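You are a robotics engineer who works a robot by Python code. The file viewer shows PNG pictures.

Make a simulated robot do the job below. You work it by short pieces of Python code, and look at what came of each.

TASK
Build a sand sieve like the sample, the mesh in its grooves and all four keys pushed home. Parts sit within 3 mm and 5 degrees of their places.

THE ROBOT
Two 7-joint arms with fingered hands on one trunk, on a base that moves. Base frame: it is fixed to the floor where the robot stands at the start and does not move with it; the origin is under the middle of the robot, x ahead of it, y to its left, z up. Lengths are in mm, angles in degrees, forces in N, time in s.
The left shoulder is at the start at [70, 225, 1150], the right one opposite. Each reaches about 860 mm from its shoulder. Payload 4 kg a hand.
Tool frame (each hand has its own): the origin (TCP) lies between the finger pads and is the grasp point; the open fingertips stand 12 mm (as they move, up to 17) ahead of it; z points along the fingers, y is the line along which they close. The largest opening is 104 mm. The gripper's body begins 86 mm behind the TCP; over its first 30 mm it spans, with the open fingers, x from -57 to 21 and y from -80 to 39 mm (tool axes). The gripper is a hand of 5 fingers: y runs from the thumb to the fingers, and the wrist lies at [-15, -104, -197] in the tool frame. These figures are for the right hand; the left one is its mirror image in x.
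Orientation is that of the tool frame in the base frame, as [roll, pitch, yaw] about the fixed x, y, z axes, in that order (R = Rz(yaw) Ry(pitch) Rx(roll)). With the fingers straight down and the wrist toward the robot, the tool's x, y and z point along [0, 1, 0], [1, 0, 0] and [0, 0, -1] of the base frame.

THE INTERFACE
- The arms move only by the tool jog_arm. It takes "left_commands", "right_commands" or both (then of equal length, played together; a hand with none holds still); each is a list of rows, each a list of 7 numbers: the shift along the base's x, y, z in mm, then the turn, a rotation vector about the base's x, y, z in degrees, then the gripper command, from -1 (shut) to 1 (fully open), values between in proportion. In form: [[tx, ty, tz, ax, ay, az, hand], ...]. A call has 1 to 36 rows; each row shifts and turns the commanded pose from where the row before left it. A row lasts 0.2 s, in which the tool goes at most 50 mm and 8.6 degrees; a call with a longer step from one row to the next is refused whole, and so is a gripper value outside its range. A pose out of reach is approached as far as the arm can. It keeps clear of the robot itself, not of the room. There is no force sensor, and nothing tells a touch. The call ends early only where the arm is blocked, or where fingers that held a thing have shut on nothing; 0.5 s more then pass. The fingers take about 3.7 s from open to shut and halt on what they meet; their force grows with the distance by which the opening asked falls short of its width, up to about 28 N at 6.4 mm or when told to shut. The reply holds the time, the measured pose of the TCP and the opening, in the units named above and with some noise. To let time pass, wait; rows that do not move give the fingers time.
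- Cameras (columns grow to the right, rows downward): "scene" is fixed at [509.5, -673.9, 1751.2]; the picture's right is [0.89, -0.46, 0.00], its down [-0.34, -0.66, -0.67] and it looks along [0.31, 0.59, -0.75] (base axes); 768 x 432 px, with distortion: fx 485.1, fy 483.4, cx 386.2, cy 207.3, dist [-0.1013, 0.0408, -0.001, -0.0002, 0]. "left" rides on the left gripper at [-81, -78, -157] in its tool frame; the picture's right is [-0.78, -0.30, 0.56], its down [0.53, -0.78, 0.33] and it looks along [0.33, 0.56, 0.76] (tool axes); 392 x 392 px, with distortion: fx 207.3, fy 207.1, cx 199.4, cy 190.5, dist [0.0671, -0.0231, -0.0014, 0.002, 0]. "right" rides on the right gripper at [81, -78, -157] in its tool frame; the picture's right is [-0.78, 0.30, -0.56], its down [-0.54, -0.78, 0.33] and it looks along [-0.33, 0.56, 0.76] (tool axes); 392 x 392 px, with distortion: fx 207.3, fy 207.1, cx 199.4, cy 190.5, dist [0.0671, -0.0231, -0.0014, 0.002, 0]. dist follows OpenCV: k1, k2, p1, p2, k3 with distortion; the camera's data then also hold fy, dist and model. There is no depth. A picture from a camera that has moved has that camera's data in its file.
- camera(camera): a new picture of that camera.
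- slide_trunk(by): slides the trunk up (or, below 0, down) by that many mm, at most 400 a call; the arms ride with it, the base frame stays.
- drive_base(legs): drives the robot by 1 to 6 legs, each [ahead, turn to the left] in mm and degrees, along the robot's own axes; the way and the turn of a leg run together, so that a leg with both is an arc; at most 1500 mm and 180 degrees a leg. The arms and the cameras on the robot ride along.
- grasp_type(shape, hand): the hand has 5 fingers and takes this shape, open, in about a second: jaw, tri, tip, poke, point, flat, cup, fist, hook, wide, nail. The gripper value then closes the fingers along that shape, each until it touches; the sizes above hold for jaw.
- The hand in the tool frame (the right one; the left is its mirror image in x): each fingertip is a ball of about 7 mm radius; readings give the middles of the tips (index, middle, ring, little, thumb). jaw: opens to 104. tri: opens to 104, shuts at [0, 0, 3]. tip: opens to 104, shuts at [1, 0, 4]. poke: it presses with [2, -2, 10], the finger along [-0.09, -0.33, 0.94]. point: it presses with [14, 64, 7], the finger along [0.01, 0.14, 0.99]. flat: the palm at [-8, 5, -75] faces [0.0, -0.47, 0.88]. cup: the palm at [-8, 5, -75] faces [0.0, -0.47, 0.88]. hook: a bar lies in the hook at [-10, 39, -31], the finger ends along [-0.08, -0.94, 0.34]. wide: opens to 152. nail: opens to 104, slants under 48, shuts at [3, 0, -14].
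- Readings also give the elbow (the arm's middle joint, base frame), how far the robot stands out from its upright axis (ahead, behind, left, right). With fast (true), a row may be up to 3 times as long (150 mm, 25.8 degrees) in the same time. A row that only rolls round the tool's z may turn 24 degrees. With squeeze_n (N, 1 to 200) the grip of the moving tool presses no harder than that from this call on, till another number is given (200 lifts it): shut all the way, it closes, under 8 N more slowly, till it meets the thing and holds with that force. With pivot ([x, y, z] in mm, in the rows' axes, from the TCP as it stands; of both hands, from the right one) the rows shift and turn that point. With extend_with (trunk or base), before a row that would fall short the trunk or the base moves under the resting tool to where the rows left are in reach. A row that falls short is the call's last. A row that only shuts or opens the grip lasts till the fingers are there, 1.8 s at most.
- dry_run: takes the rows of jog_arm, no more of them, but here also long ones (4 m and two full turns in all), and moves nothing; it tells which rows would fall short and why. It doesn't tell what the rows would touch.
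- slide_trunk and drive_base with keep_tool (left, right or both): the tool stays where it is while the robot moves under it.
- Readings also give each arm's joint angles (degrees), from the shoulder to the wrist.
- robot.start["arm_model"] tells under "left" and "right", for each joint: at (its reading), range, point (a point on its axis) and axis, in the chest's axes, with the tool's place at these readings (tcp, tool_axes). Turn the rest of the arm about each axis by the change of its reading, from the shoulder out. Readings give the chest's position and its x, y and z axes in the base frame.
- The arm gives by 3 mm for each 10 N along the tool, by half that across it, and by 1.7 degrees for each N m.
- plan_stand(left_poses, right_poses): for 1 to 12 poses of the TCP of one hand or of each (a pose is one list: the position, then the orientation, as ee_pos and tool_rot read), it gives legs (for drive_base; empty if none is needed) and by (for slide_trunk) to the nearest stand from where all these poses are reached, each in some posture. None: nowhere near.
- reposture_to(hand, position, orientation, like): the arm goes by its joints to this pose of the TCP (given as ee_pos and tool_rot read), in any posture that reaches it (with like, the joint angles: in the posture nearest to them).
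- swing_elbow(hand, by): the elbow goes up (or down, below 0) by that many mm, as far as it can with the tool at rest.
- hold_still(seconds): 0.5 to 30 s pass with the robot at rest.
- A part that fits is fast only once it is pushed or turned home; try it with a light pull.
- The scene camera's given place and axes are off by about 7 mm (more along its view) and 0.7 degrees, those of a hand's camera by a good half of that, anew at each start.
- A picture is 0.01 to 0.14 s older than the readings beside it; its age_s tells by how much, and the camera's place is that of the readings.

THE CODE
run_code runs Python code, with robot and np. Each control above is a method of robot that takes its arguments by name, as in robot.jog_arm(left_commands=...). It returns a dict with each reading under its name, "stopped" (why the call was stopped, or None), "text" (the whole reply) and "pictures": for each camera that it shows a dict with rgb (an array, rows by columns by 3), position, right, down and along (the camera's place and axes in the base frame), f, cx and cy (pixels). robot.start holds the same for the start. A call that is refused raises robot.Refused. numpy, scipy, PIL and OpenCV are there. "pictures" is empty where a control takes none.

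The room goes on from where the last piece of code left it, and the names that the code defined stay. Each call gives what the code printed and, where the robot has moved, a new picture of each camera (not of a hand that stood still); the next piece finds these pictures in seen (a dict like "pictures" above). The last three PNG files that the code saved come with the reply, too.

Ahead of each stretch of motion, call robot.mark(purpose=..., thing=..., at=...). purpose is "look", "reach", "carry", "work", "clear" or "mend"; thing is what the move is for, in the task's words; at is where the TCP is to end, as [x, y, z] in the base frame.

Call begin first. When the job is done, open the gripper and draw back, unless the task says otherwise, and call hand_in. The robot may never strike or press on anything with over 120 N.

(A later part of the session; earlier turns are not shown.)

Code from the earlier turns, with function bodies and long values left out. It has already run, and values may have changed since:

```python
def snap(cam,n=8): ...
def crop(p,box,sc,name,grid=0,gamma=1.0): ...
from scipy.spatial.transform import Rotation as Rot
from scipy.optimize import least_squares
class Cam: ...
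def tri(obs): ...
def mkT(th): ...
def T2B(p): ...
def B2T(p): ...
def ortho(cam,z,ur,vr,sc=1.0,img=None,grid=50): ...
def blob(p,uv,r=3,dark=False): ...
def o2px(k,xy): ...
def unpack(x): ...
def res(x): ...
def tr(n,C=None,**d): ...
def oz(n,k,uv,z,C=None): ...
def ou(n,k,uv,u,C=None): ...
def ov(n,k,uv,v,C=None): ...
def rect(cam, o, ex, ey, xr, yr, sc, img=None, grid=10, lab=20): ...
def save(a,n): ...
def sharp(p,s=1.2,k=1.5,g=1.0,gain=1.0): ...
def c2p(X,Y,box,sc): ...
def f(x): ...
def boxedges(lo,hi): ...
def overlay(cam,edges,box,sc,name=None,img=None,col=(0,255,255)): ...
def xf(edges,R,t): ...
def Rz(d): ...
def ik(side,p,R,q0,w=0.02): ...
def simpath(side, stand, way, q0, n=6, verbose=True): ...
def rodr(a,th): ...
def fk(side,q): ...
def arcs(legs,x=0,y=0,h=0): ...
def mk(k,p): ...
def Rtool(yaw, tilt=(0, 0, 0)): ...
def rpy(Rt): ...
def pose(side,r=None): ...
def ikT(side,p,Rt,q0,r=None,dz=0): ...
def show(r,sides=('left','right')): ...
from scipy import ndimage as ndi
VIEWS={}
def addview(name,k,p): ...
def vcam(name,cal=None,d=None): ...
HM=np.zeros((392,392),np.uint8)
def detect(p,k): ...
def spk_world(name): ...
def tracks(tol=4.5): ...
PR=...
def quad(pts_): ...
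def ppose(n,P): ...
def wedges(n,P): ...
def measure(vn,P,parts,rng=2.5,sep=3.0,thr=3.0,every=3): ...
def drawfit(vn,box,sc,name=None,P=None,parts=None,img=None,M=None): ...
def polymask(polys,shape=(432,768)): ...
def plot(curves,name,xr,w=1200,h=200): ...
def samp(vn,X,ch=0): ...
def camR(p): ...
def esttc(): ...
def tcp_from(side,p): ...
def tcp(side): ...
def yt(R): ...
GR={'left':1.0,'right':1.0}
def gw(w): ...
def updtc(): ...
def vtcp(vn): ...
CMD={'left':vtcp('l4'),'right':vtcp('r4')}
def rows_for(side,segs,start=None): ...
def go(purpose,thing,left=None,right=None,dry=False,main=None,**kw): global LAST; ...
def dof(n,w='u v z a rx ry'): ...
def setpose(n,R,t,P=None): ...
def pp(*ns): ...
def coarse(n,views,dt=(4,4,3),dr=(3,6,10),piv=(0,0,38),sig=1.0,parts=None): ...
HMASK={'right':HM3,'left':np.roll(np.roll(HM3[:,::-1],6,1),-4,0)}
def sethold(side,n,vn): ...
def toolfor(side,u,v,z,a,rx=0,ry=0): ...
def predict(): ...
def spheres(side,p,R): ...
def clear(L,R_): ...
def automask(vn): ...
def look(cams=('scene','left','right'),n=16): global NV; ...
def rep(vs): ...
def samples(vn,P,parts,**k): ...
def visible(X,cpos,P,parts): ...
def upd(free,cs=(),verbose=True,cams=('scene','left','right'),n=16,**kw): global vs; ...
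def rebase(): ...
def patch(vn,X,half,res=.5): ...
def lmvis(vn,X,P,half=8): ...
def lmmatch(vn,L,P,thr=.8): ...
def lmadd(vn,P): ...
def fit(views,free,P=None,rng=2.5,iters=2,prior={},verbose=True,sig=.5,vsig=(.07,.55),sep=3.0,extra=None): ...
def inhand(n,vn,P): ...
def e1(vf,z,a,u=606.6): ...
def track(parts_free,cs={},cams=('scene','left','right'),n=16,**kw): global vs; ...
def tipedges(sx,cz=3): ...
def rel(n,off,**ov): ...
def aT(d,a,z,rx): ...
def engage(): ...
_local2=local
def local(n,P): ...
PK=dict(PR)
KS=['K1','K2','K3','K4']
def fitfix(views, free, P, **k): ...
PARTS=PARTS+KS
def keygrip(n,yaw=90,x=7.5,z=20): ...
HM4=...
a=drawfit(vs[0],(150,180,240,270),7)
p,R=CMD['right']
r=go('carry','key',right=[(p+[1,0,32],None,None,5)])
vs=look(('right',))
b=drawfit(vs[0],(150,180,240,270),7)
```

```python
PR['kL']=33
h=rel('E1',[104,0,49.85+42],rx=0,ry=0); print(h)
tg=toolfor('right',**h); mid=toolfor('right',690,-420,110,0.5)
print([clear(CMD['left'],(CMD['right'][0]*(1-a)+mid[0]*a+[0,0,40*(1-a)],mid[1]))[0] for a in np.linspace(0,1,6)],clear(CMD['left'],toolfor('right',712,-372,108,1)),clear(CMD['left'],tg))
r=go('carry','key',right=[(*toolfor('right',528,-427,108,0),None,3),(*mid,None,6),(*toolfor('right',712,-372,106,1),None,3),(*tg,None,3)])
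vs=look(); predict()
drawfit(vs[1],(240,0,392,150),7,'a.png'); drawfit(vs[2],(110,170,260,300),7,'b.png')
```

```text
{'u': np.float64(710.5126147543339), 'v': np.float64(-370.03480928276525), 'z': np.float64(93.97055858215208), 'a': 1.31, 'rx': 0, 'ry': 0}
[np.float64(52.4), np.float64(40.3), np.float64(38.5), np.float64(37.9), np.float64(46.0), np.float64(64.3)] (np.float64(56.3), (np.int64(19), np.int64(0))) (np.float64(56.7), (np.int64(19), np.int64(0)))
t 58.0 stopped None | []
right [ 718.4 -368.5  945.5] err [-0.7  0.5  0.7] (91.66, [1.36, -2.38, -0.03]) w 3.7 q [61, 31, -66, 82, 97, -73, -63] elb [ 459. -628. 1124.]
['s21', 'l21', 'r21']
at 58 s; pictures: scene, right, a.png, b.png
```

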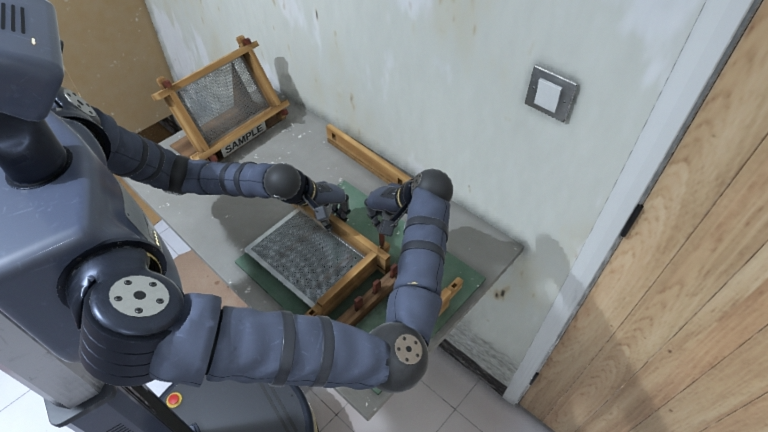

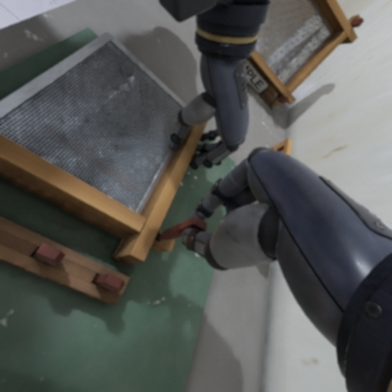

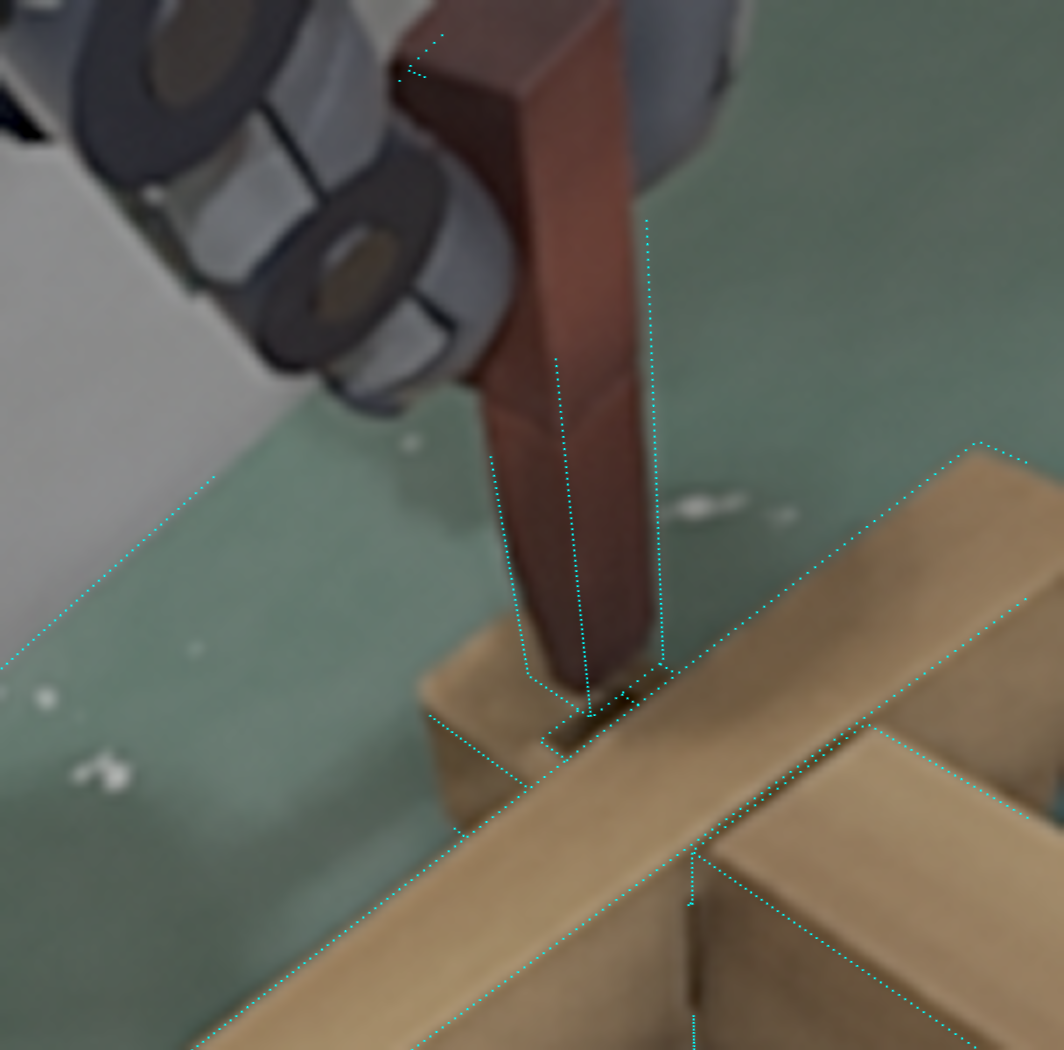

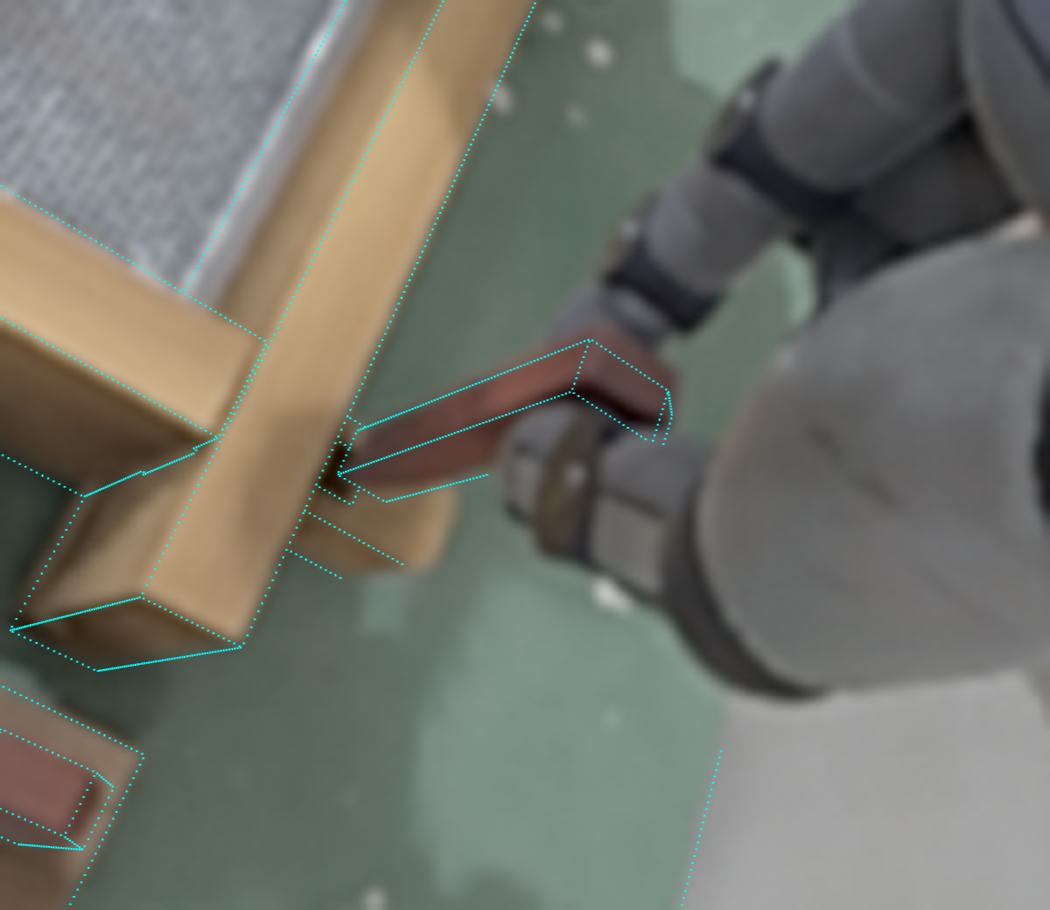

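```python
def local(n,P):
    if n[0]=='K':
        w,h,t,c,s,L=P['kW'],P['kH'],P['kT']/2,P['kC'],P['kS'],P['kL']
        poly=[(0,-L+5),(0,h),(w-c,h),(w,h-P['kC2']),(w,0),(s,0),(P['kS2'],-L+5)]
        e=[]
        for y in(-t,t): e+=[(np.array([poly[i][0],y,poly[i][1]]),np.array([poly[i+1][0],y,poly[i+1][1]])) for i in range(6)]
        e+=[(np.array([x,-t,z]),np.array([x,t,z])) for x,z in poly[1:-1]]
        e+=quad([(.8,-t+1.2,-L),(.8,t-1.2,-L),(6,t-1.2,-L),(6,-t+1.2,-L)])
        return e,[([0,-t,0],[w,t,h-P['kC2']]),([0,-t,0],[w-c,t,h]),([0,-t,0],[w-c/2,t,h-P['kC2']/2]),([0,-t,-L+5],[P['kS2'],t,0]),([.8,-t+1.2,-L],[6,t-1.2,0])]
    return _local2(n,P)
VIEWS[vs[1]]['mask']=HMASK['left']|polymask([[(200,0),(295,0),(293,12),(312,28),(315,42),(306,57),(295,64),(275,57),(238,25)],[(331,0),(350,0),(347,18),(333,30)]],(392,392))
PR['kL']=32; PR['kT']=7.4
coarse('K1',vs[1:],dt=(2,2,2),dr=(3,3,4),piv=(7,0,10))
fit({v:PARTS for v in vs},dof('A')+dof('E1')+dof('M')+dof('K1')+['kL','kS','kS2','kT'],iters=3); rep(vs); rebase(); engage()
def keyrel(k,e,sg=1):
    Rk,tk=ppose(k,PR); Re,te=ppose(e,PR); l=(np.array([[0,0,-PR['kL']],[0,0,0],[0,0,29]])@Rk.T+tk-te)@Re; s_=np.sign(l[1,0]); l[:,:2]*=s_; l[:,2]-=PR['tz1']
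    print(k,'in',e,'tip',l[0].round(1),'neck',l[1].round(1),'top',l[2].round(1),'yaw %.1f'%((PR[k+'_a']-PR[e+'_a']+90)%180-90))
keyrel('K1','E1')
drawfit(vs[1],(240,0,392,150),7,'a.png'); drawfit(vs[2],(110,170,260,300),7,'b.png')
```

```text
coarse K1 [-0.3  0.7  2.  -0.4  0.1 -2.1] 629 560
A: u 695.95(0.35) v -241.09(0.19) z 3.48(0.37) a 1.37(0.07) rx 0.69(0.15) ry 0.64(0.38)
E1: u 605.86(0.44) v -370.01(0.61) z 2.43(0.62) a 1.50(0.17) rx 2.72(0.50) ry 0.44(0.43)
M: u 603.38(0.17) v -243.87(0.29) z 0.21(0.30) a 1.39(0.12) rx 0.82(0.24) ry -0.02(0.26)
K1: u 710.92(0.24) v -369.47(0.18) z 96.56(0.33) a 3.23(1.26) rx -1.23(0.28) ry -0.74(0.60)
kL: kL 37.93(0.86)
kS: kS 9.80(0.70)
kS2: kS2 7.64(0.90)
kT: kT 7.35(0.20)
s21 n433 e0.10 lm0 | l21 n634 e0.11 lm4 | r21 n671 e0.15 lm0
l21 [697.02, -234.56, 872.54] vs cmd [-0.15, 0.03, 0.02] [-0.03, -0.01, 0.01]
r21 [718.4, -369.05, 946.34] vs cmd [-0.69, -0.1, 1.54] [0.34, -0.1, -0.3]
A depth [5.3 5.2] z [17.  17.5] along -0.6
E1 depth [6.3 6.6] z [15.8 17. ] along 0.5
A E1 shoulder gap 0.5 lat -0.1 z -0.3
K1 in E1 tip [105.1  -0.3   7.1] neck [104.4   2.3  45. ] top [103.9   4.3  73.9] yaw 1.7
at 58 s; pictures: a.png, b.png
```

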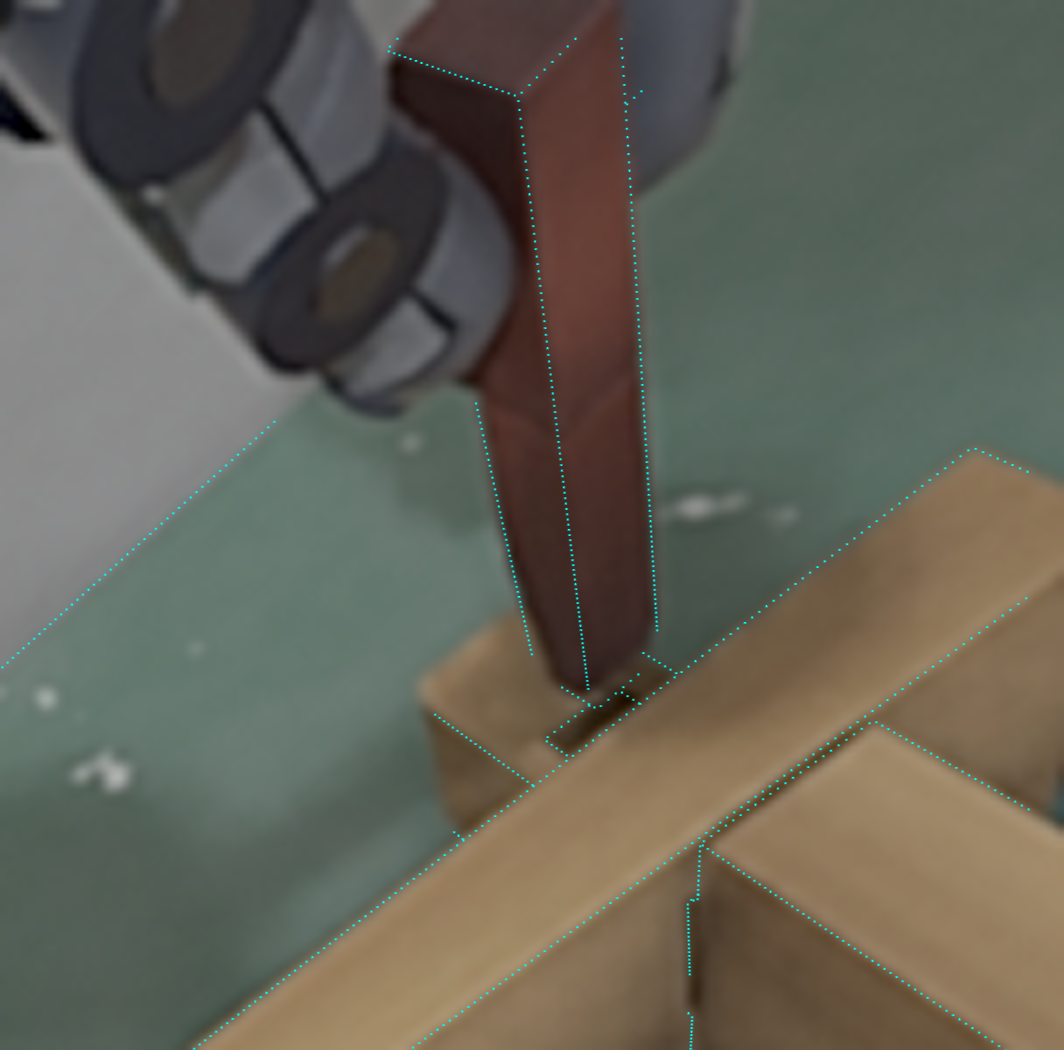

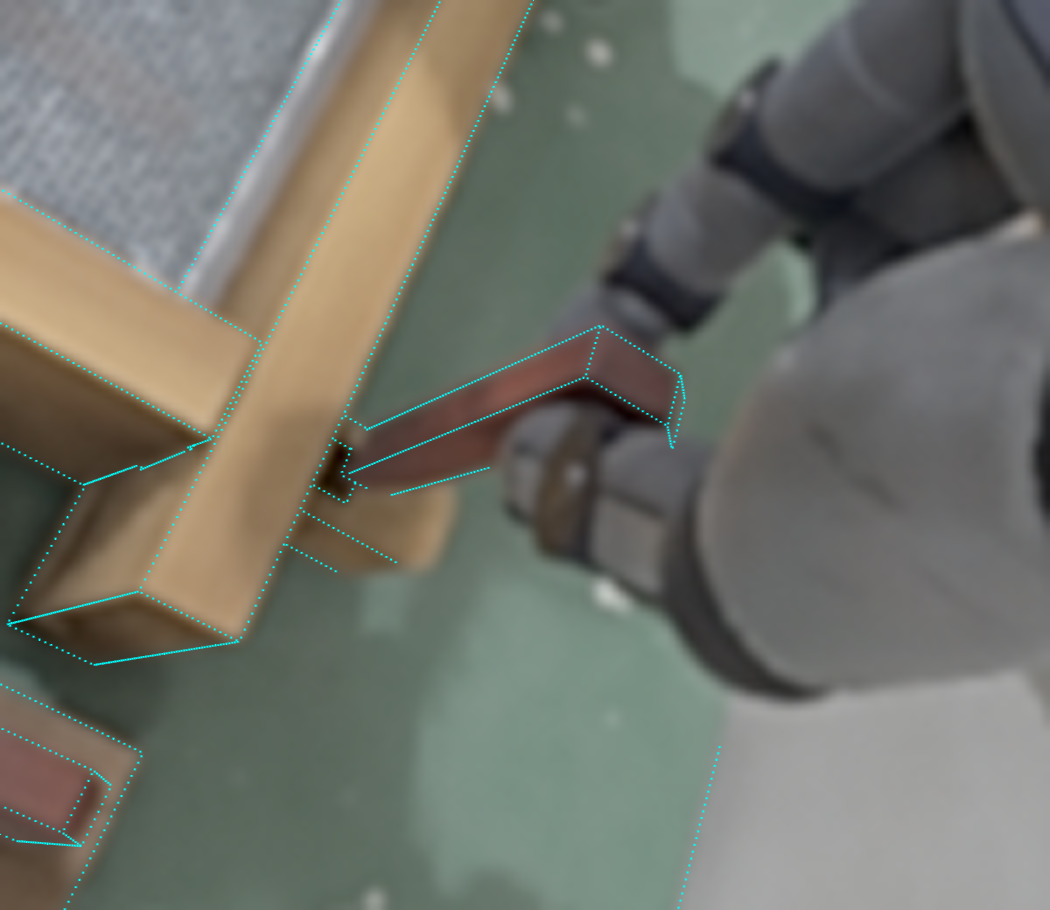

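```python
PR['kL']=35.5
_ppose=ppose
def ppose(n,P):
    R,t=_ppose(n,P)
    if 'S_u' in P:
        Rs=Rot.from_euler('xyz',[P['S_rx'],P['S_ry'],P['S_a']],degrees=True).as_matrix()@Rz(90); return Rs@R,Rs@t+[P['S_u'],P['S_v'],P['S_z']]
    return R,t
def ideal(P):
    for n,(u,v,z,a) in dict(A=(92.85,0,0,0),B=(-92.85,0,0,180),E1=(0,-128,0,0),E2=(0,128,0,180),M=(0,0,-4,0),K1=(100.9,-128,53,0),K2=(100.9,128,53,0),K3=(-100.9,128,53,180),K4=(-100.9,-128,53,180)).items():
        P.update({n+'_u':u,n+'_v':v,n+'_z':z,n+'_a':a,n+'_rx':0,n+'_ry':0})
PS=dict(PR); PS.update(ZT=0,ZM=0,S_u=760,S_v=300,S_z=930,S_rx=55,S_ry=0,S_a=0); ideal(PS)
SP=['A','B','E1','E2','M']+KS
cor=[('s3',c2p(X,Y,(145,25),8),q) for X,Y,q in [(1140,600,(-85,-160,59.3)),(1158,632,(-101,-160,59.3)),(891,126,(101,-160,59.3)),(912,158,(85,-160,59.3)),(50,562,(101,160,0)),(72,603,(85,160,0))]]
cor+=[('r2',c2p(X,Y,(220,0),7),q) for X,Y,q in [(648,568,(-85,-160,59.3)),(632,590,(-101,-160,59.3)),(200,33,(-85,160,59.3))]]+[('l0',np.array([232,326]),(-101,160,59.3))]
sk=['S_u','S_v','S_z','S_rx','S_ry','S_a']
def f(x):
    Rs=Rot.from_euler('xyz',x[3:],degrees=True).as_matrix()@Rz(90); return np.concatenate([vcam(v).proj(T2B(Rs@q+x[:3]))-uv for v,uv,q in cor])
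s=least_squares(f,[PS[k] for k in sk]); print(s.x,s.fun); PS.update(zip(sk,s.x))
VIEWS['s3']['mask']=polymask([[(100,120),(170,128),(230,150),(230,200),(100,200)]])
fitfix({v:SP for v in['s3','r2','r3','l0','l1','r21']},sk,PS,iters=3)
fitfix({v:SP for v in['s3','r2','r3','l0','l1','r21']},sk+[k+'_z' for k in KS]+['M_z'],PS,iters=3)
save(np.hstack([drawfit('r21',(235,0,375,115),6,P=PS,parts=SP),drawfit('r2',(235,0,375,115),6,P=PS,parts=SP)]),'a.png')
save(np.hstack([drawfit('l0',(60,270,250,392),5,P=PS,parts=SP),drawfit('l1',(80,270,220,392),5,P=PS,parts=SP)]),'b.png')
```

```text
[749.8 280.  941.7  60.9  -0.3   2.7] [-0.4 -0.5 -0.2  0.3  0.4 -0.7  0.5  0.7 -0.9  0.1 -0.2  0.6  0.9 -0.1 -0.8  1.  -0.3 -0.5 -0.4 -0.4]
S: u 749.99(0.20) v 280.00(0.37) z 940.62(0.24) rx 60.38(0.18) ry -0.02(0.09) a 2.92(0.13)
s3 n202 e0.29 lm0 | r2 n122 e0.20 lm0 | r3 n97 e0.20 lm0 | l0 n128 e0.20 lm0 | l1 n139 e0.31 lm0 | r21 n106 e0.20 lm0
S: u 750.01(0.20) v 280.03(0.38) z 940.59(0.25) rx 60.36(0.18) ry -0.04(0.09) a 2.93(0.13)
K1: z 53.00(5.00)
K2: z 49.31(1.37)
K3: z 53.00(5.00)
K4: z 52.32(1.72)
M: z -3.97(0.81)
s3 n202 e0.30 lm0 | r2 n122 e0.20 lm0 | r3 n98 e0.20 lm0 | l0 n130 e0.20 lm0 | l1 n138 e0.31 lm0 | r21 n106 e0.20 lm0
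at 58 s; pictures: a.png, b.png
```

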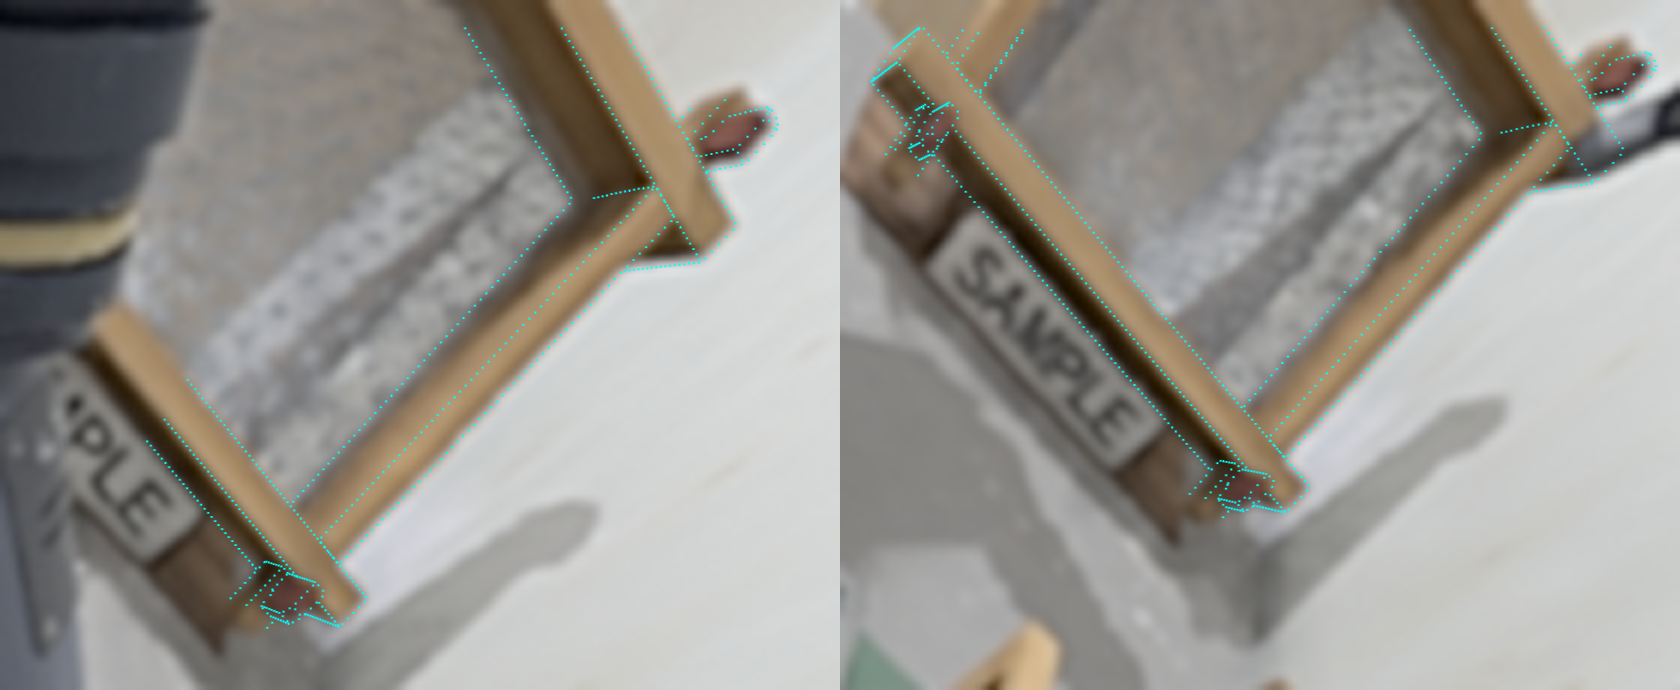

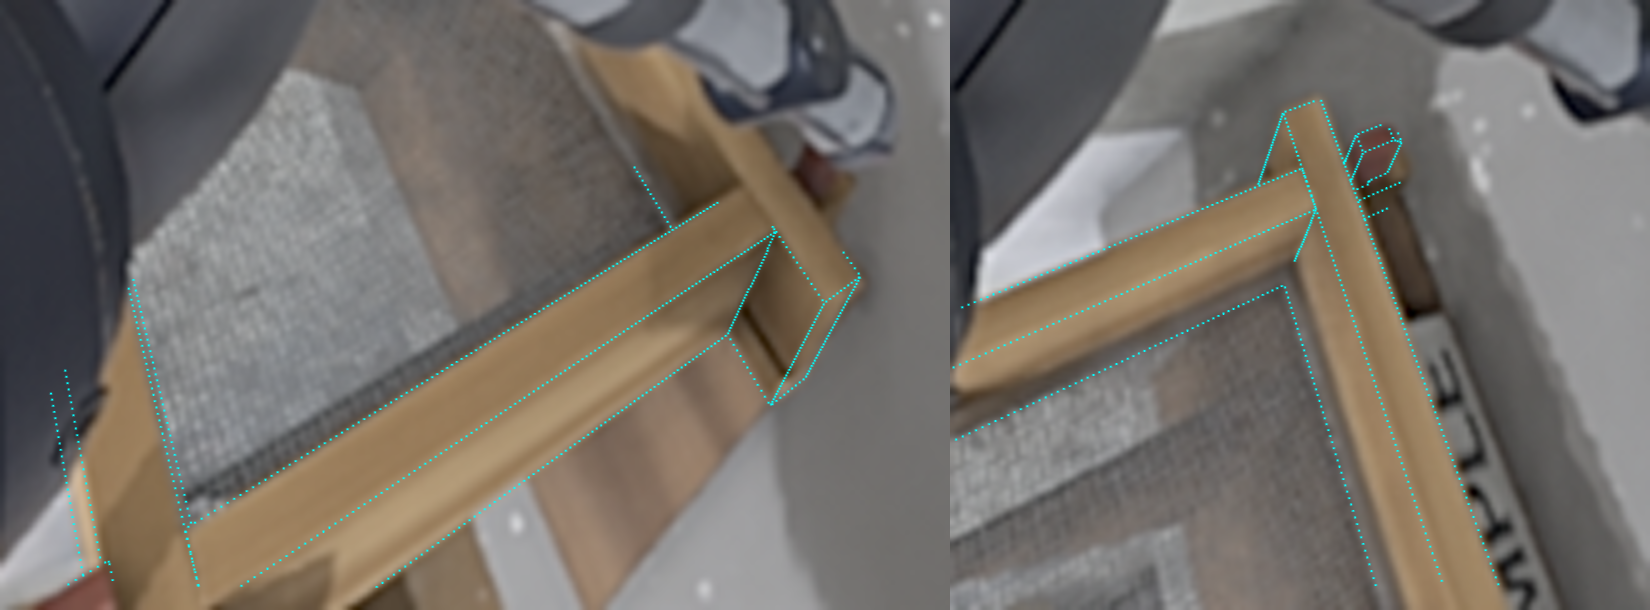

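```python
hole=rel('E1',[101.9,0,49.85]); print(hole)
def kT(h,rx=.8,ry=0,du=0): return toolfor('right',hole['u']+du,hole['v']-h*np.radians(rx),hole['z']+h,1.5,rx,ry)
r=go('carry','key',right=[(*kT(39,0,du=.8),None,3),(*kT(28,du=.3),None,4,'lin'),(*kT(12),None,4,'lin')]); print(r['right_fingertips'])
vs=look(); predict()
coarse('K1',vs[1:],dt=(2,2,3),dr=(3,3,4),piv=(7,0,10))
fit({v:PARTS for v in vs},dof('A')+dof('E1')+dof('M')+dof('K1'),iters=3); rep(vs); rebase(); engage(); keyrel('K1','E1')
drawfit(vs[1],(240,0,392,150),6,'a.png'); drawfit(vs[2],(110,170,260,300),6,'b.png')
```

```text
{'u': np.float64(708.1019343433139), 'v': np.float64(-369.69331455431995), 'z': np.float64(51.5661731202207), 'a': np.float64(1.4987580318228861), 'rx': np.float64(2.7182838786357095), 'ry': np.float64(0.4385730240972861)}
t 60.6 stopped None | []
right [ 716.9 -370.3  912.1] err [ 1.1  0.2 -1.1] (89.86, [3.18, -1.15, -0.03]) w 3.7 q [57, 30, -65, 79, 97, -71, -66] elb [ 448. -628. 1108.]
[[0.8, 8.4, 4.4], [-8.0, -1.9, -57.7], [-24.4, -4.7, -64.8], [-37.4, -6.6, -70.5], [0.4, -9.7, 2.9]]
['s22', 'l22', 'r22']
coarse K1 [-0.3 -0.  -0.8 -0.2 -0.7  4. ] 270 255
A: u 695.94(0.32) v -241.20(0.20) z 3.32(0.39) a 1.34(0.07) rx 0.69(0.15) ry 0.70(0.35)
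E1: u 604.75(1.23) v -370.58(0.74) z 2.85(0.83) a 1.72(0.32) rx 2.39(0.53) ry 0.70(0.64)
M: u 603.29(0.16) v -243.93(0.29) z 0.34(0.27) a 1.36(0.11) rx 0.86(0.20) ry 0.15(0.24)
K1: u 707.94(0.48) v -370.62(0.41) z 62.59(1.56) a 3.04(2.83) rx 1.07(2.02) ry 0.56(2.05)
s22 n507 e0.10 lm0 | l22 n545 e0.20 lm2 | r22 n787 e0.19 lm0
l22 [696.96, -234.66, 872.54] vs cmd [-0.05, -0.1, 0.0] [0.01, 0.0, -0.02]
r22 [715.98, -371.17, 912.32] vs cmd [0.12, -0.71, -0.92] [-0.23, 0.55, -0.05]
A depth [5.3 5.2] z [17.  17.6] along -0.6
E1 depth [5.6 6.6] z [15.3 16.8] along 1.4
A E1 shoulder gap 1.4 lat -0.2 z -0.1
K1 in E1 tip [102.5  -1.4 -24.4] neck [102.5  -0.6  11.1] top [102.4   0.1  40.1] yaw 1.3
at 61 s; pictures: scene, right, a.png, b.png
```

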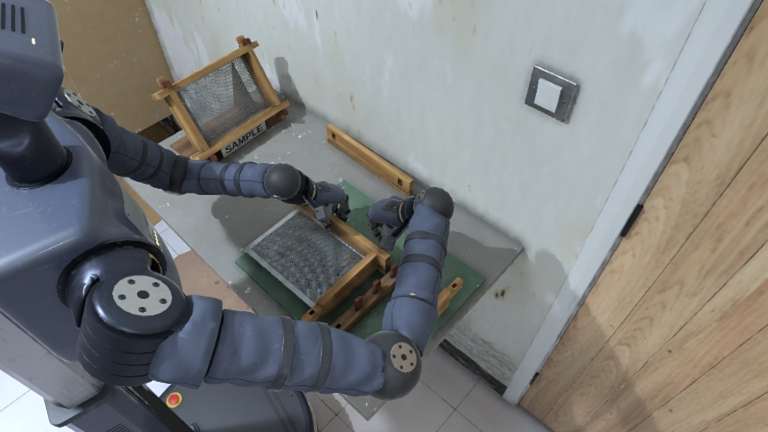

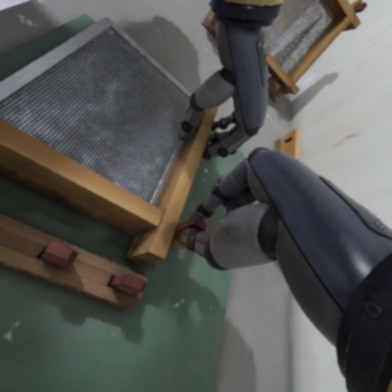

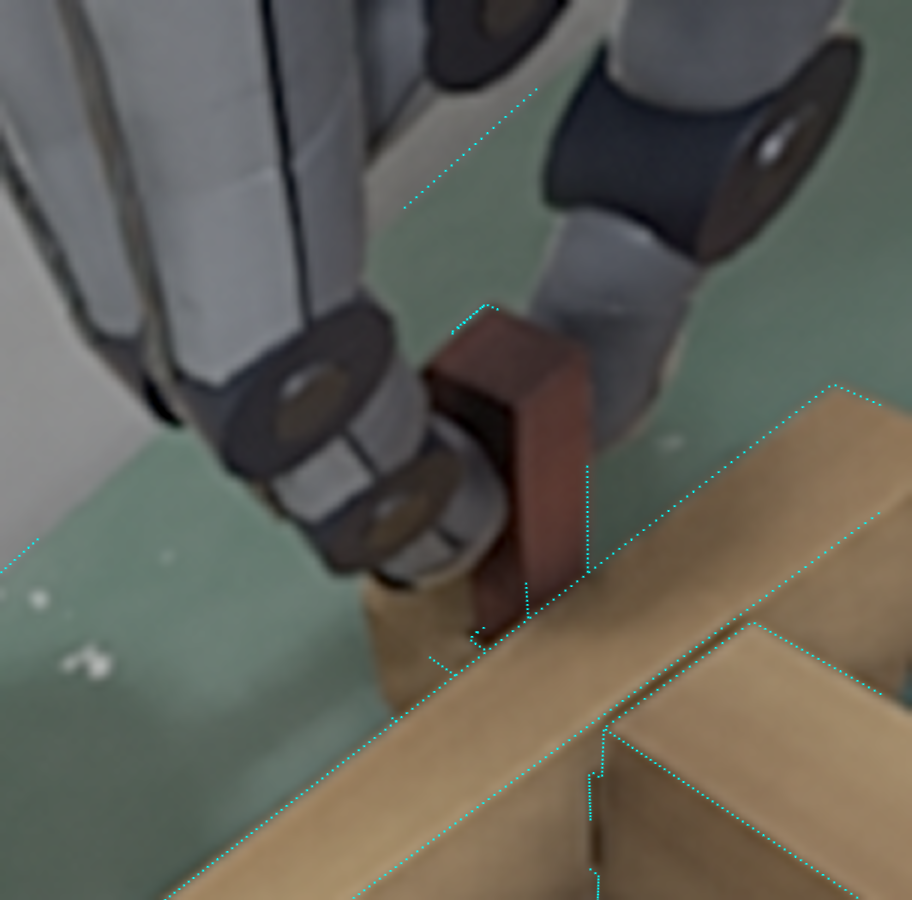

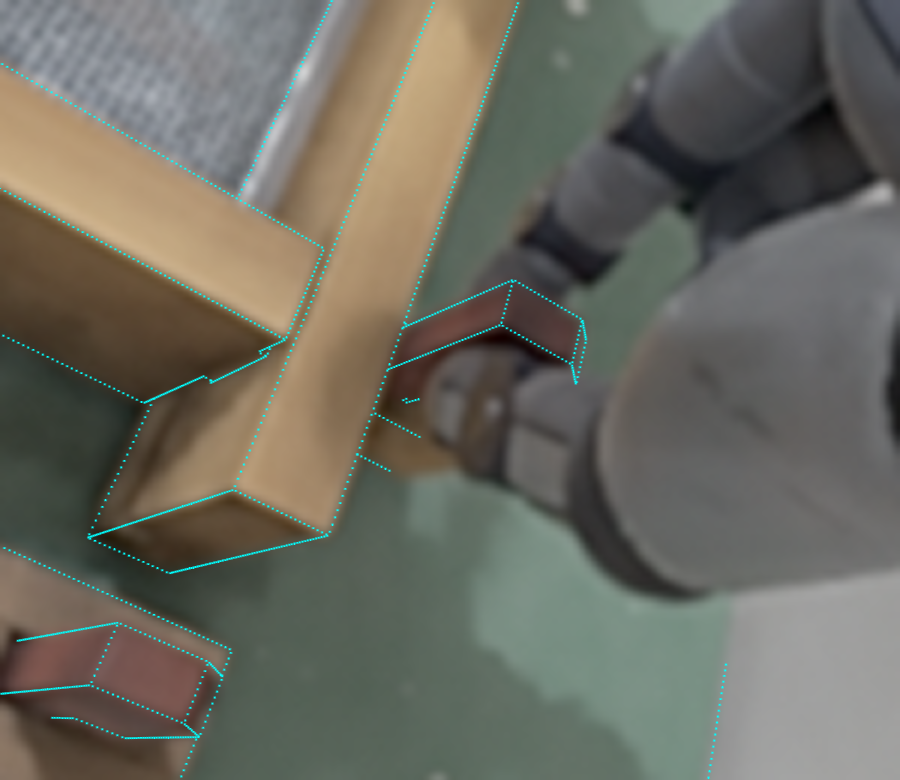

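```python
p,R=CMD['right']
r=go('work','key',right=[(p+[0,.5,-8],None,None,3,'lin'),(p+[0,.5,-16],None,None,5,'lin')],squeeze_n=18); print(r['right_fingertips'])
def redmask(vn):
    f=VIEWS[vn]['p']['f32']; red=ndi.binary_dilation(ndi.binary_opening((f[...,0]>1.3*f[...,1])&(f[...,2]>.75*f[...,1])),iterations=2)
    VIEWS[vn]['mask']=VIEWS[vn]['mask']&~red.astype(np.uint8)&1
vs=look(); predict(); redmask(vs[1])
coarse('A',vs,dt=(2,2,3),dr=(2,3,2)); coarse('E1',vs,dt=(2,2,3),dr=(2,2,2)); coarse('M',vs,dt=(2,2,2),dr=(2,2,2))
PR['K1_z']+=3; coarse('K1',vs[1:],dt=(2,2,5),dr=(3,3,4),piv=(7,0,10))
fit({v:PARTS for v in vs},dof('A')+dof('E1')+dof('M')+dof('K1'),iters=3); rep(vs); engage(); keyrel('K1','E1')
drawfit(vs[1],(240,0,392,150),6,'a.png'); drawfit(vs[2],(110,170,260,300),6,'b.png')
```

```text
t 62.4 stopped None | []
right [ 717.5 -369.   899.4] err [1.5 1.7 3.1] (89.84, [3.28, -1.37, -0.04]) w 2.9 q [56, 30, -65, 78, 96, -70, -67] elb [ 449. -626. 1102.]
[[1.1, 7.3, 3.8], [-8.0, -1.9, -57.7], [-25.0, -4.1, -64.9], [-36.9, -5.3, -70.8], [1.0, -7.9, 3.6]]
['s23', 'l23', 'r23']
coarse A [ 1.9  1.7 -2.2  0.7 -0.4  0.1] 1458 1400
coarse E1 [ 1.6  0.8 -0.3 -0.1 -0.2 -0.5] 1283 1251
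coarse M [ 1.1 -1.4  2.   1.3  1.4  0. ] 2121 1760
coarse K1 [-0.7  1.2  0.9  0.8  3.  -0.9] 329 302
A: u 695.78(0.35) v -240.54(0.24) z 3.70(0.41) a 1.33(0.07) rx 1.32(0.15) ry 0.76(0.38)
E1: u 603.52(0.76) v -370.99(0.66) z 3.57(0.77) a 1.86(0.29) rx 1.98(0.50) ry 2.22(0.53)
M: u 602.66(0.16) v -243.64(0.34) z 2.88(0.26) a 1.38(0.12) rx 1.84(0.21) ry 1.25(0.23)
K1: u 707.71(0.83) v -368.96(0.66) z 50.33(0.48) a 2.19(1.55) rx 1.17(1.48) ry 1.69(1.92)
s23 n522 e0.10 lm0 | l23 n544 e0.15 lm1 | r23 n802 e0.20 lm0
l23 [696.82, -234.41, 872.89] vs cmd [-0.15, 0.26, 0.35] [0.01, -0.01, -0.01]
r23 [716.46, -369.84, 899.27] vs cmd [0.48, 0.83, 2.95] [0.1, -0.17, -0.02]
A depth [5.2 5. ] z [16.7 18.9] along -1.1
E1 depth [5.2 6.6] z [14.3 17.2] along 2.0
A E1 shoulder gap 1.5 lat -0.1 z -0.6
K1 in E1 tip [102.7  -0.1 -34.7] neck [102.4   0.4   0.8] top [102.1   0.8  29.8] yaw 0.3
at 62 s; pictures: scene, right, a.png, b.png
```

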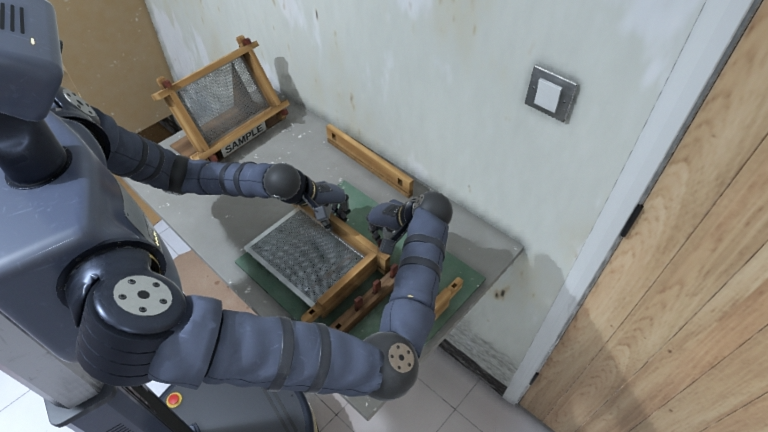

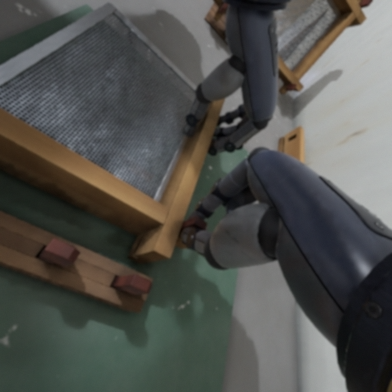

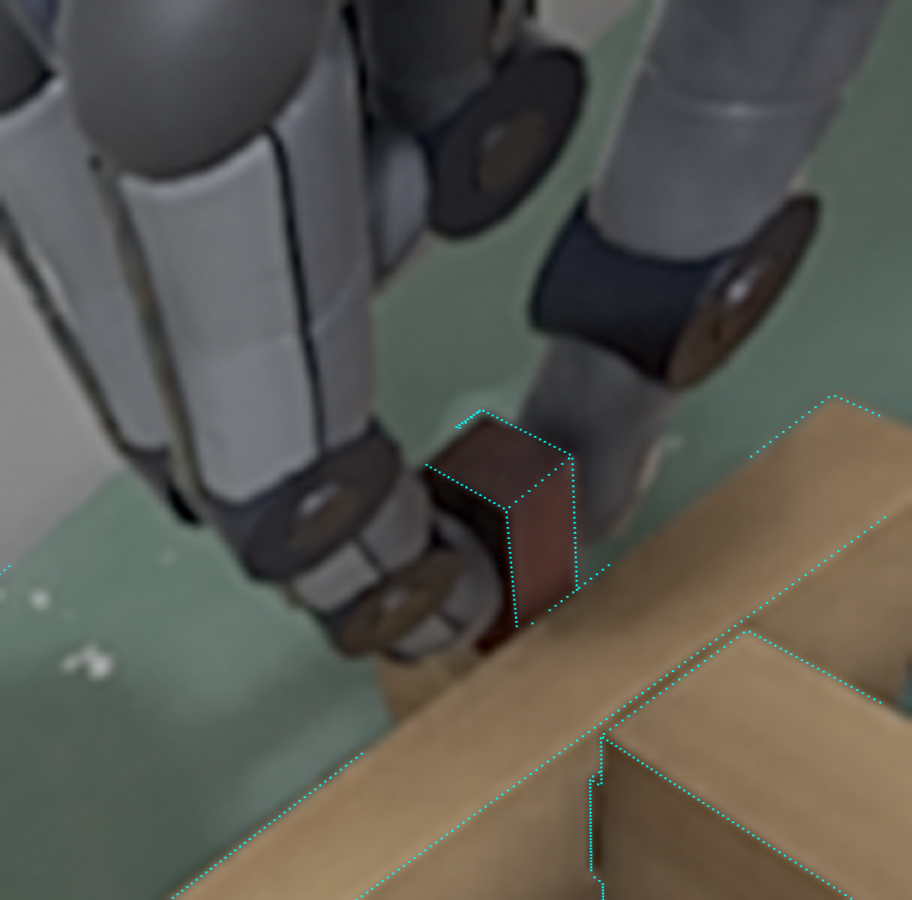

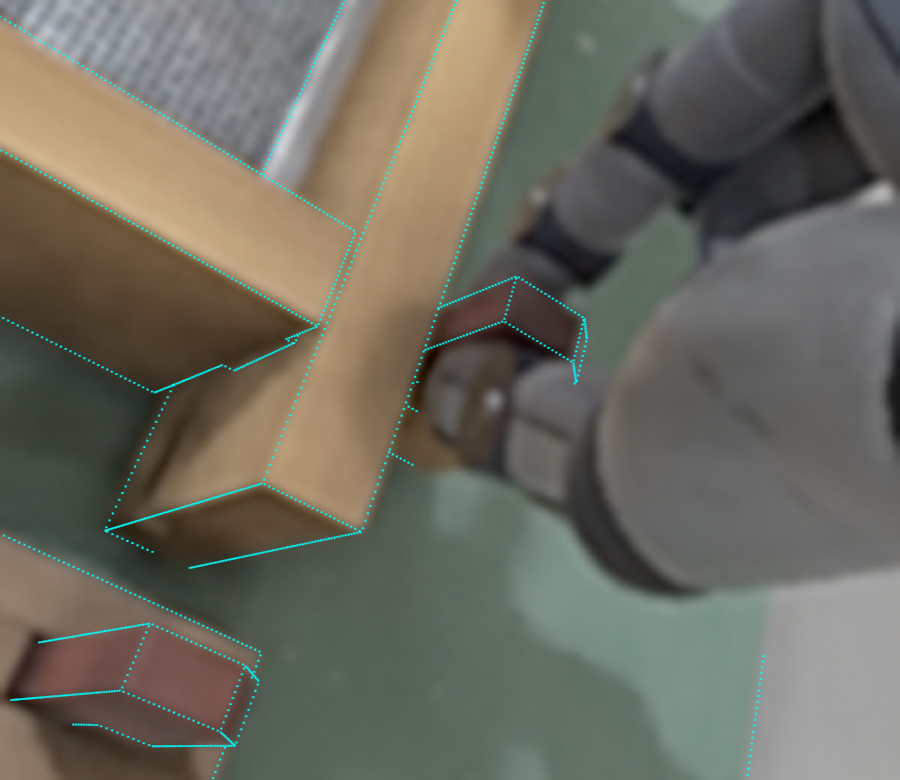

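```python
p,R=CMD['right']
r=go('work','key',right=[(p+[0,0,8],None,None,5,'lin')]); print(r['right_fingertips'])
vs=look(); redmask(vs[1]); PR['K1_z']+=5; PR['E1_ry']=0; PR['A_rx']=0; PR['M_rx']=0; PR['M_ry']=0; PR['M_z']=.5
coarse('A',vs,dt=(2,2,3),dr=(2,3,2)); coarse('E1',vs,dt=(2,2,3),dr=(2,2,2)); coarse('M',vs,dt=(2,2,2),dr=(2,2,2))
coarse('K1',vs[1:],dt=(2,2,5),dr=(3,3,4),piv=(7,0,10))
fit({v:PARTS for v in vs},dof('A')+dof('E1')+dof('M')+dof('K1'),iters=3); rep(vs); engage(); keyrel('K1','E1')
drawfit(vs[1],(240,0,392,150),6,'a.png'); drawfit(vs[2],(110,170,260,300),6,'b.png')
```

```text
t 63.7 stopped None | []
right [ 716.2 -370.2  903.8] err [ 0.2  0.5 -0.5] (89.91, [3.13, -1.26, -0.03]) w 2.9 q [56, 30, -65, 79, 96, -70, -67] elb [ 452. -625. 1106.]
[[1.1, 7.3, 3.8], [-8.0, -1.9, -57.7], [-25.0, -4.1, -64.9], [-36.9, -5.3, -70.8], [1.0, -7.9, 3.6]]
['s24', 'l24', 'r24']
coarse A [ 1.  -1.4 -1.1  0.7 -0.8 -0.3] 1528 1292
coarse E1 [ 2.   0.4 -3.   0.2 -0.7 -0.8] 1267 1130
coarse M [ 1.  -1.5 -0.2  0.9  0.3 -0. ] 2155 2039
coarse K1 [-1.1 -0.3 -0.3  0.3  1.8 -0.6] 327 299
A: u 695.91(0.34) v -240.98(0.24) z 3.58(0.41) a 1.21(0.07) rx 0.91(0.15) ry 0.30(0.38)
E1: u 604.53(0.86) v -370.84(0.78) z 3.06(0.95) a 1.87(0.34) rx 2.16(0.54) ry 0.94(0.71)
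M: u 603.01(0.16) v -243.90(0.34) z 0.51(0.27) a 1.32(0.12) rx 1.04(0.21) ry 0.16(0.24)
K1: u 706.80(0.79) v -369.13(0.58) z 55.43(0.50) a 2.19(1.46) rx 0.74(1.28) ry 1.54(1.94)
s24 n495 e0.10 lm0 | l24 n552 e0.13 lm1 | r24 n795 e0.19 lm0
l24 [696.89, -234.6, 872.62] vs cmd [-0.08, 0.06, 0.07] [-0.02, 0.01, -0.01]
r24 [715.58, -369.84, 904.63] vs cmd [-0.4, 0.83, 0.31] [0.01, -0.09, 0.04]
A depth [5.3 4.8] z [16.9 17.5] along -0.9
E1 depth [5.2 6.8] z [14.5 16.7] along 1.2
A E1 shoulder gap 0.8 lat -0.2 z 0.1
K1 in E1 tip [101.1  -0.5 -31.4] neck [101.5   0.4   4.1] top [101.8   1.1  33.1] yaw 0.3
at 64 s; pictures: scene, right, a.png, b.png
```

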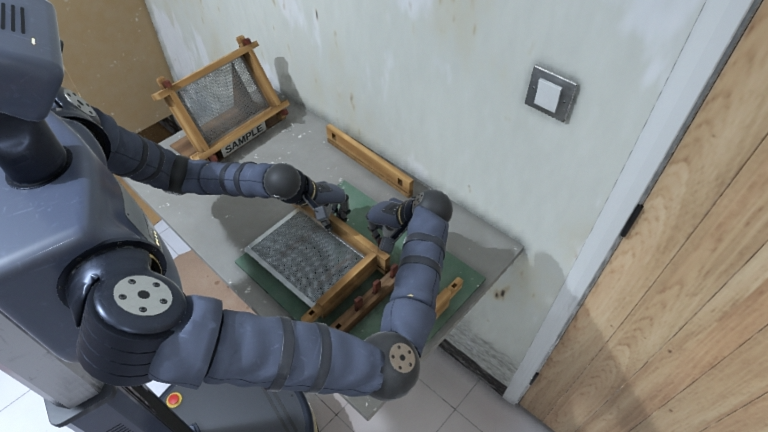

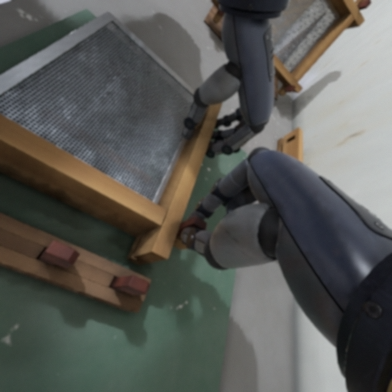

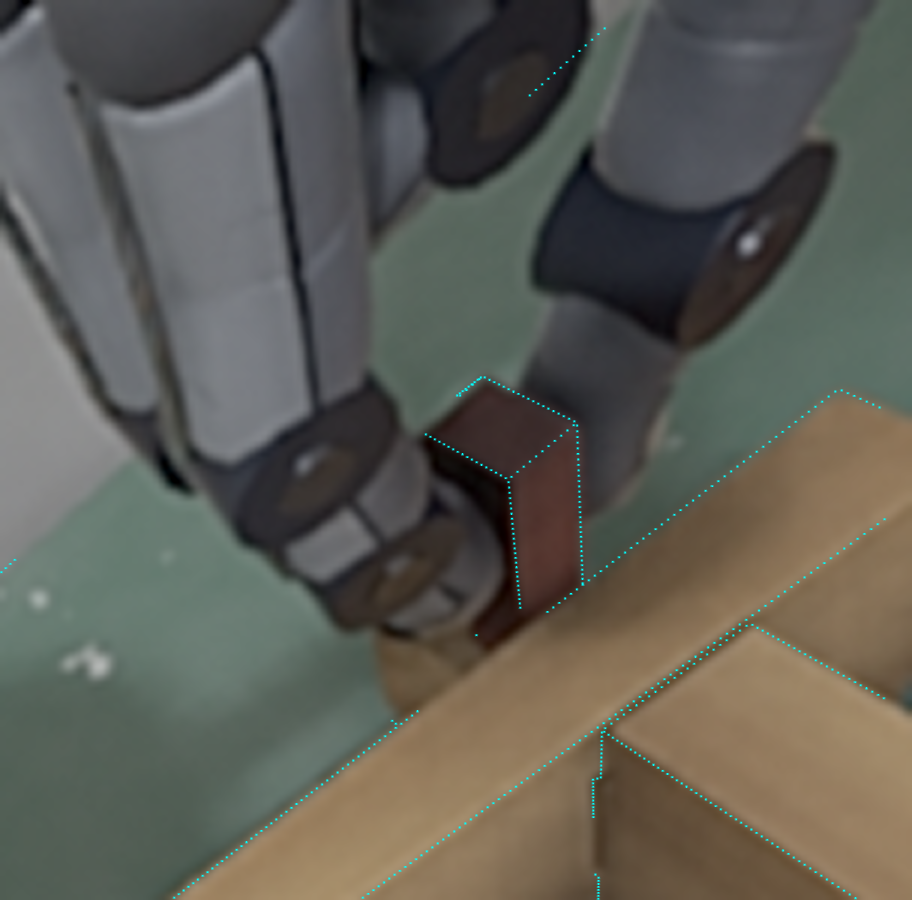

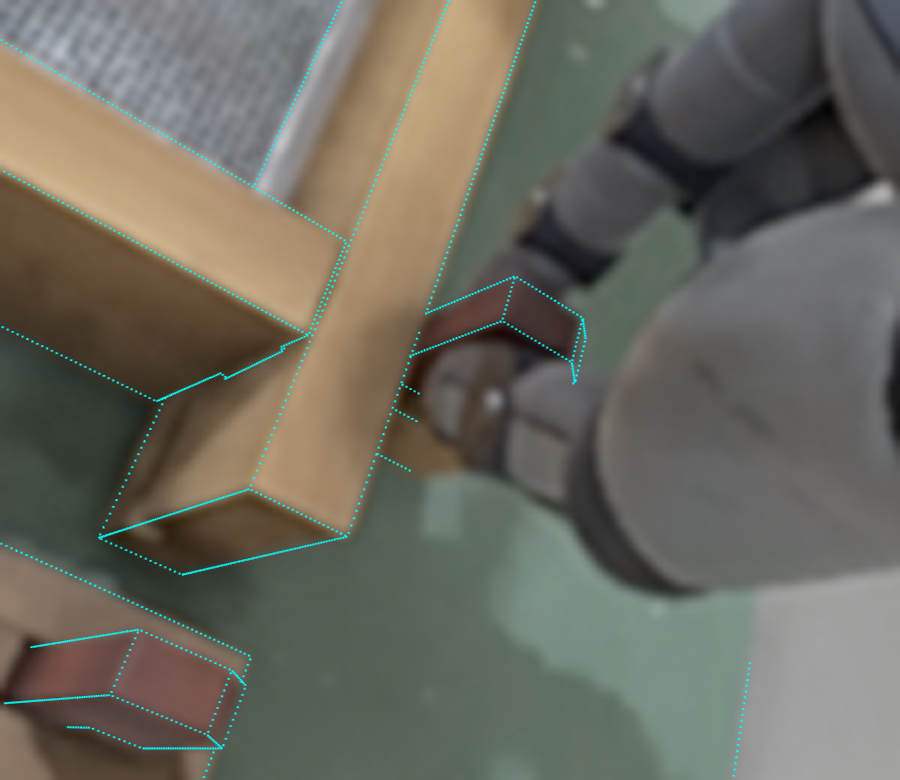

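```python
p,R=CMD['right']; p=p+[-.2,.2,0]
r=go('work','key',right=[(p+[0,0,33],None,None,5),(p+[0,0,0],None,None,7),(p+[0,0,-10.5],None,None,6,'lin'),(None,None,None,2)],squeeze_n=26); print(r['right_fingertips'])
def trk(k,e,parts,dz=0,big=2):
    global vs
    vs=look(); predict(); PR[k+'_z']+=dz
    for v in vs[1:]: redmask(v)
    for n in parts: coarse(n,vs,dt=(2,2,big+1),dr=(big,big+1,2))
    coarse(k,vs[1:],dt=(2,2,5),dr=(3,3,4),piv=(7,0,10))
    fit({v:PARTS for v in vs},sum([dof(n) for n in parts+[k]],[]),iters=3); rep(vs); engage(); keyrel(k,e)
trk('K1','E1',['A','E1','M'],5,3)
drawfit(vs[1],(240,0,392,150),6,'a.png'); drawfit(vs[2],(0,0,300,330),3,'b.png')
```

```text
t 68.2 stopped None | []
right [ 719.3 -369.2  908.3] err [ 3.5  1.3 14.5] (90.0, [3.79, -2.2, -0.07]) w 2.8 q [57, 30, -65, 78, 97, -70, -68] elb [ 451. -625. 1106.]
!! deviation
[[2.0, 5.8, 2.4], [-8.2, -0.5, -60.8], [-25.0, -4.1, -64.9], [-36.9, -5.3, -70.8], [-6.7, -8.3, 1.7]]
['s25', 'l25', 'r25']
coarse A [-1.7  1.2 -2.1 -0.5  2.4  1.1] 1397 1208
coarse E1 [ 1.5  0.3  4.  -1.9  2.5  0.4] 1282 966
coarse M [-1.2 -1.1  4.  -0.2  4.   0.9] 2114 1548
coarse K1 [ 2.  -2.  -4.9  3.  -2.   4. ] 195 158
A: u 691.93(0.35) v -240.93(0.24) z 0.59(0.40) a 2.36(0.07) rx -0.14(0.15) ry 4.07(0.40)
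E1: u 602.63(0.78) v -373.54(0.49) z 9.49(0.70) a 3.14(0.27) rx -0.14(0.36) ry 5.68(0.46)
M: u 599.25(0.16) v -245.43(0.35) z 5.19(0.27) a 2.32(0.13) rx 0.31(0.22) ry 4.82(0.23)
K1: u 709.69(1.62) v -372.96(1.37) z 43.80(2.06) a 8.33(4.74) rx 3.78(3.33) ry 0.48(3.92)
s25 n528 e0.10 lm0 | l25 n530 e0.13 lm1 | r25 n777 e0.19 lm0
l25 [695.44, -233.9, 872.15] vs cmd [-1.53, 0.76, -0.4] [-0.07, -0.04, -0.05]
r25 [718.85, -369.96, 908.28] vs cmd [3.07, 0.51, 14.46] [0.65, -1.05, 0.09]
A depth [5.4 5.5] z [16.4 18.4] along -0.9
E1 depth [4.  6.4] z [14.  16.6] along 2.0
A E1 shoulder gap 1.2 lat -0.3 z -0.3
K1 in E1 tip [106.4  -2.9 -40.4] neck [103.   -5.2  -5.1] top [100.3  -7.   23.7] yaw 5.2
at 68 s; pictures: scene, right, a.png, b.png
```

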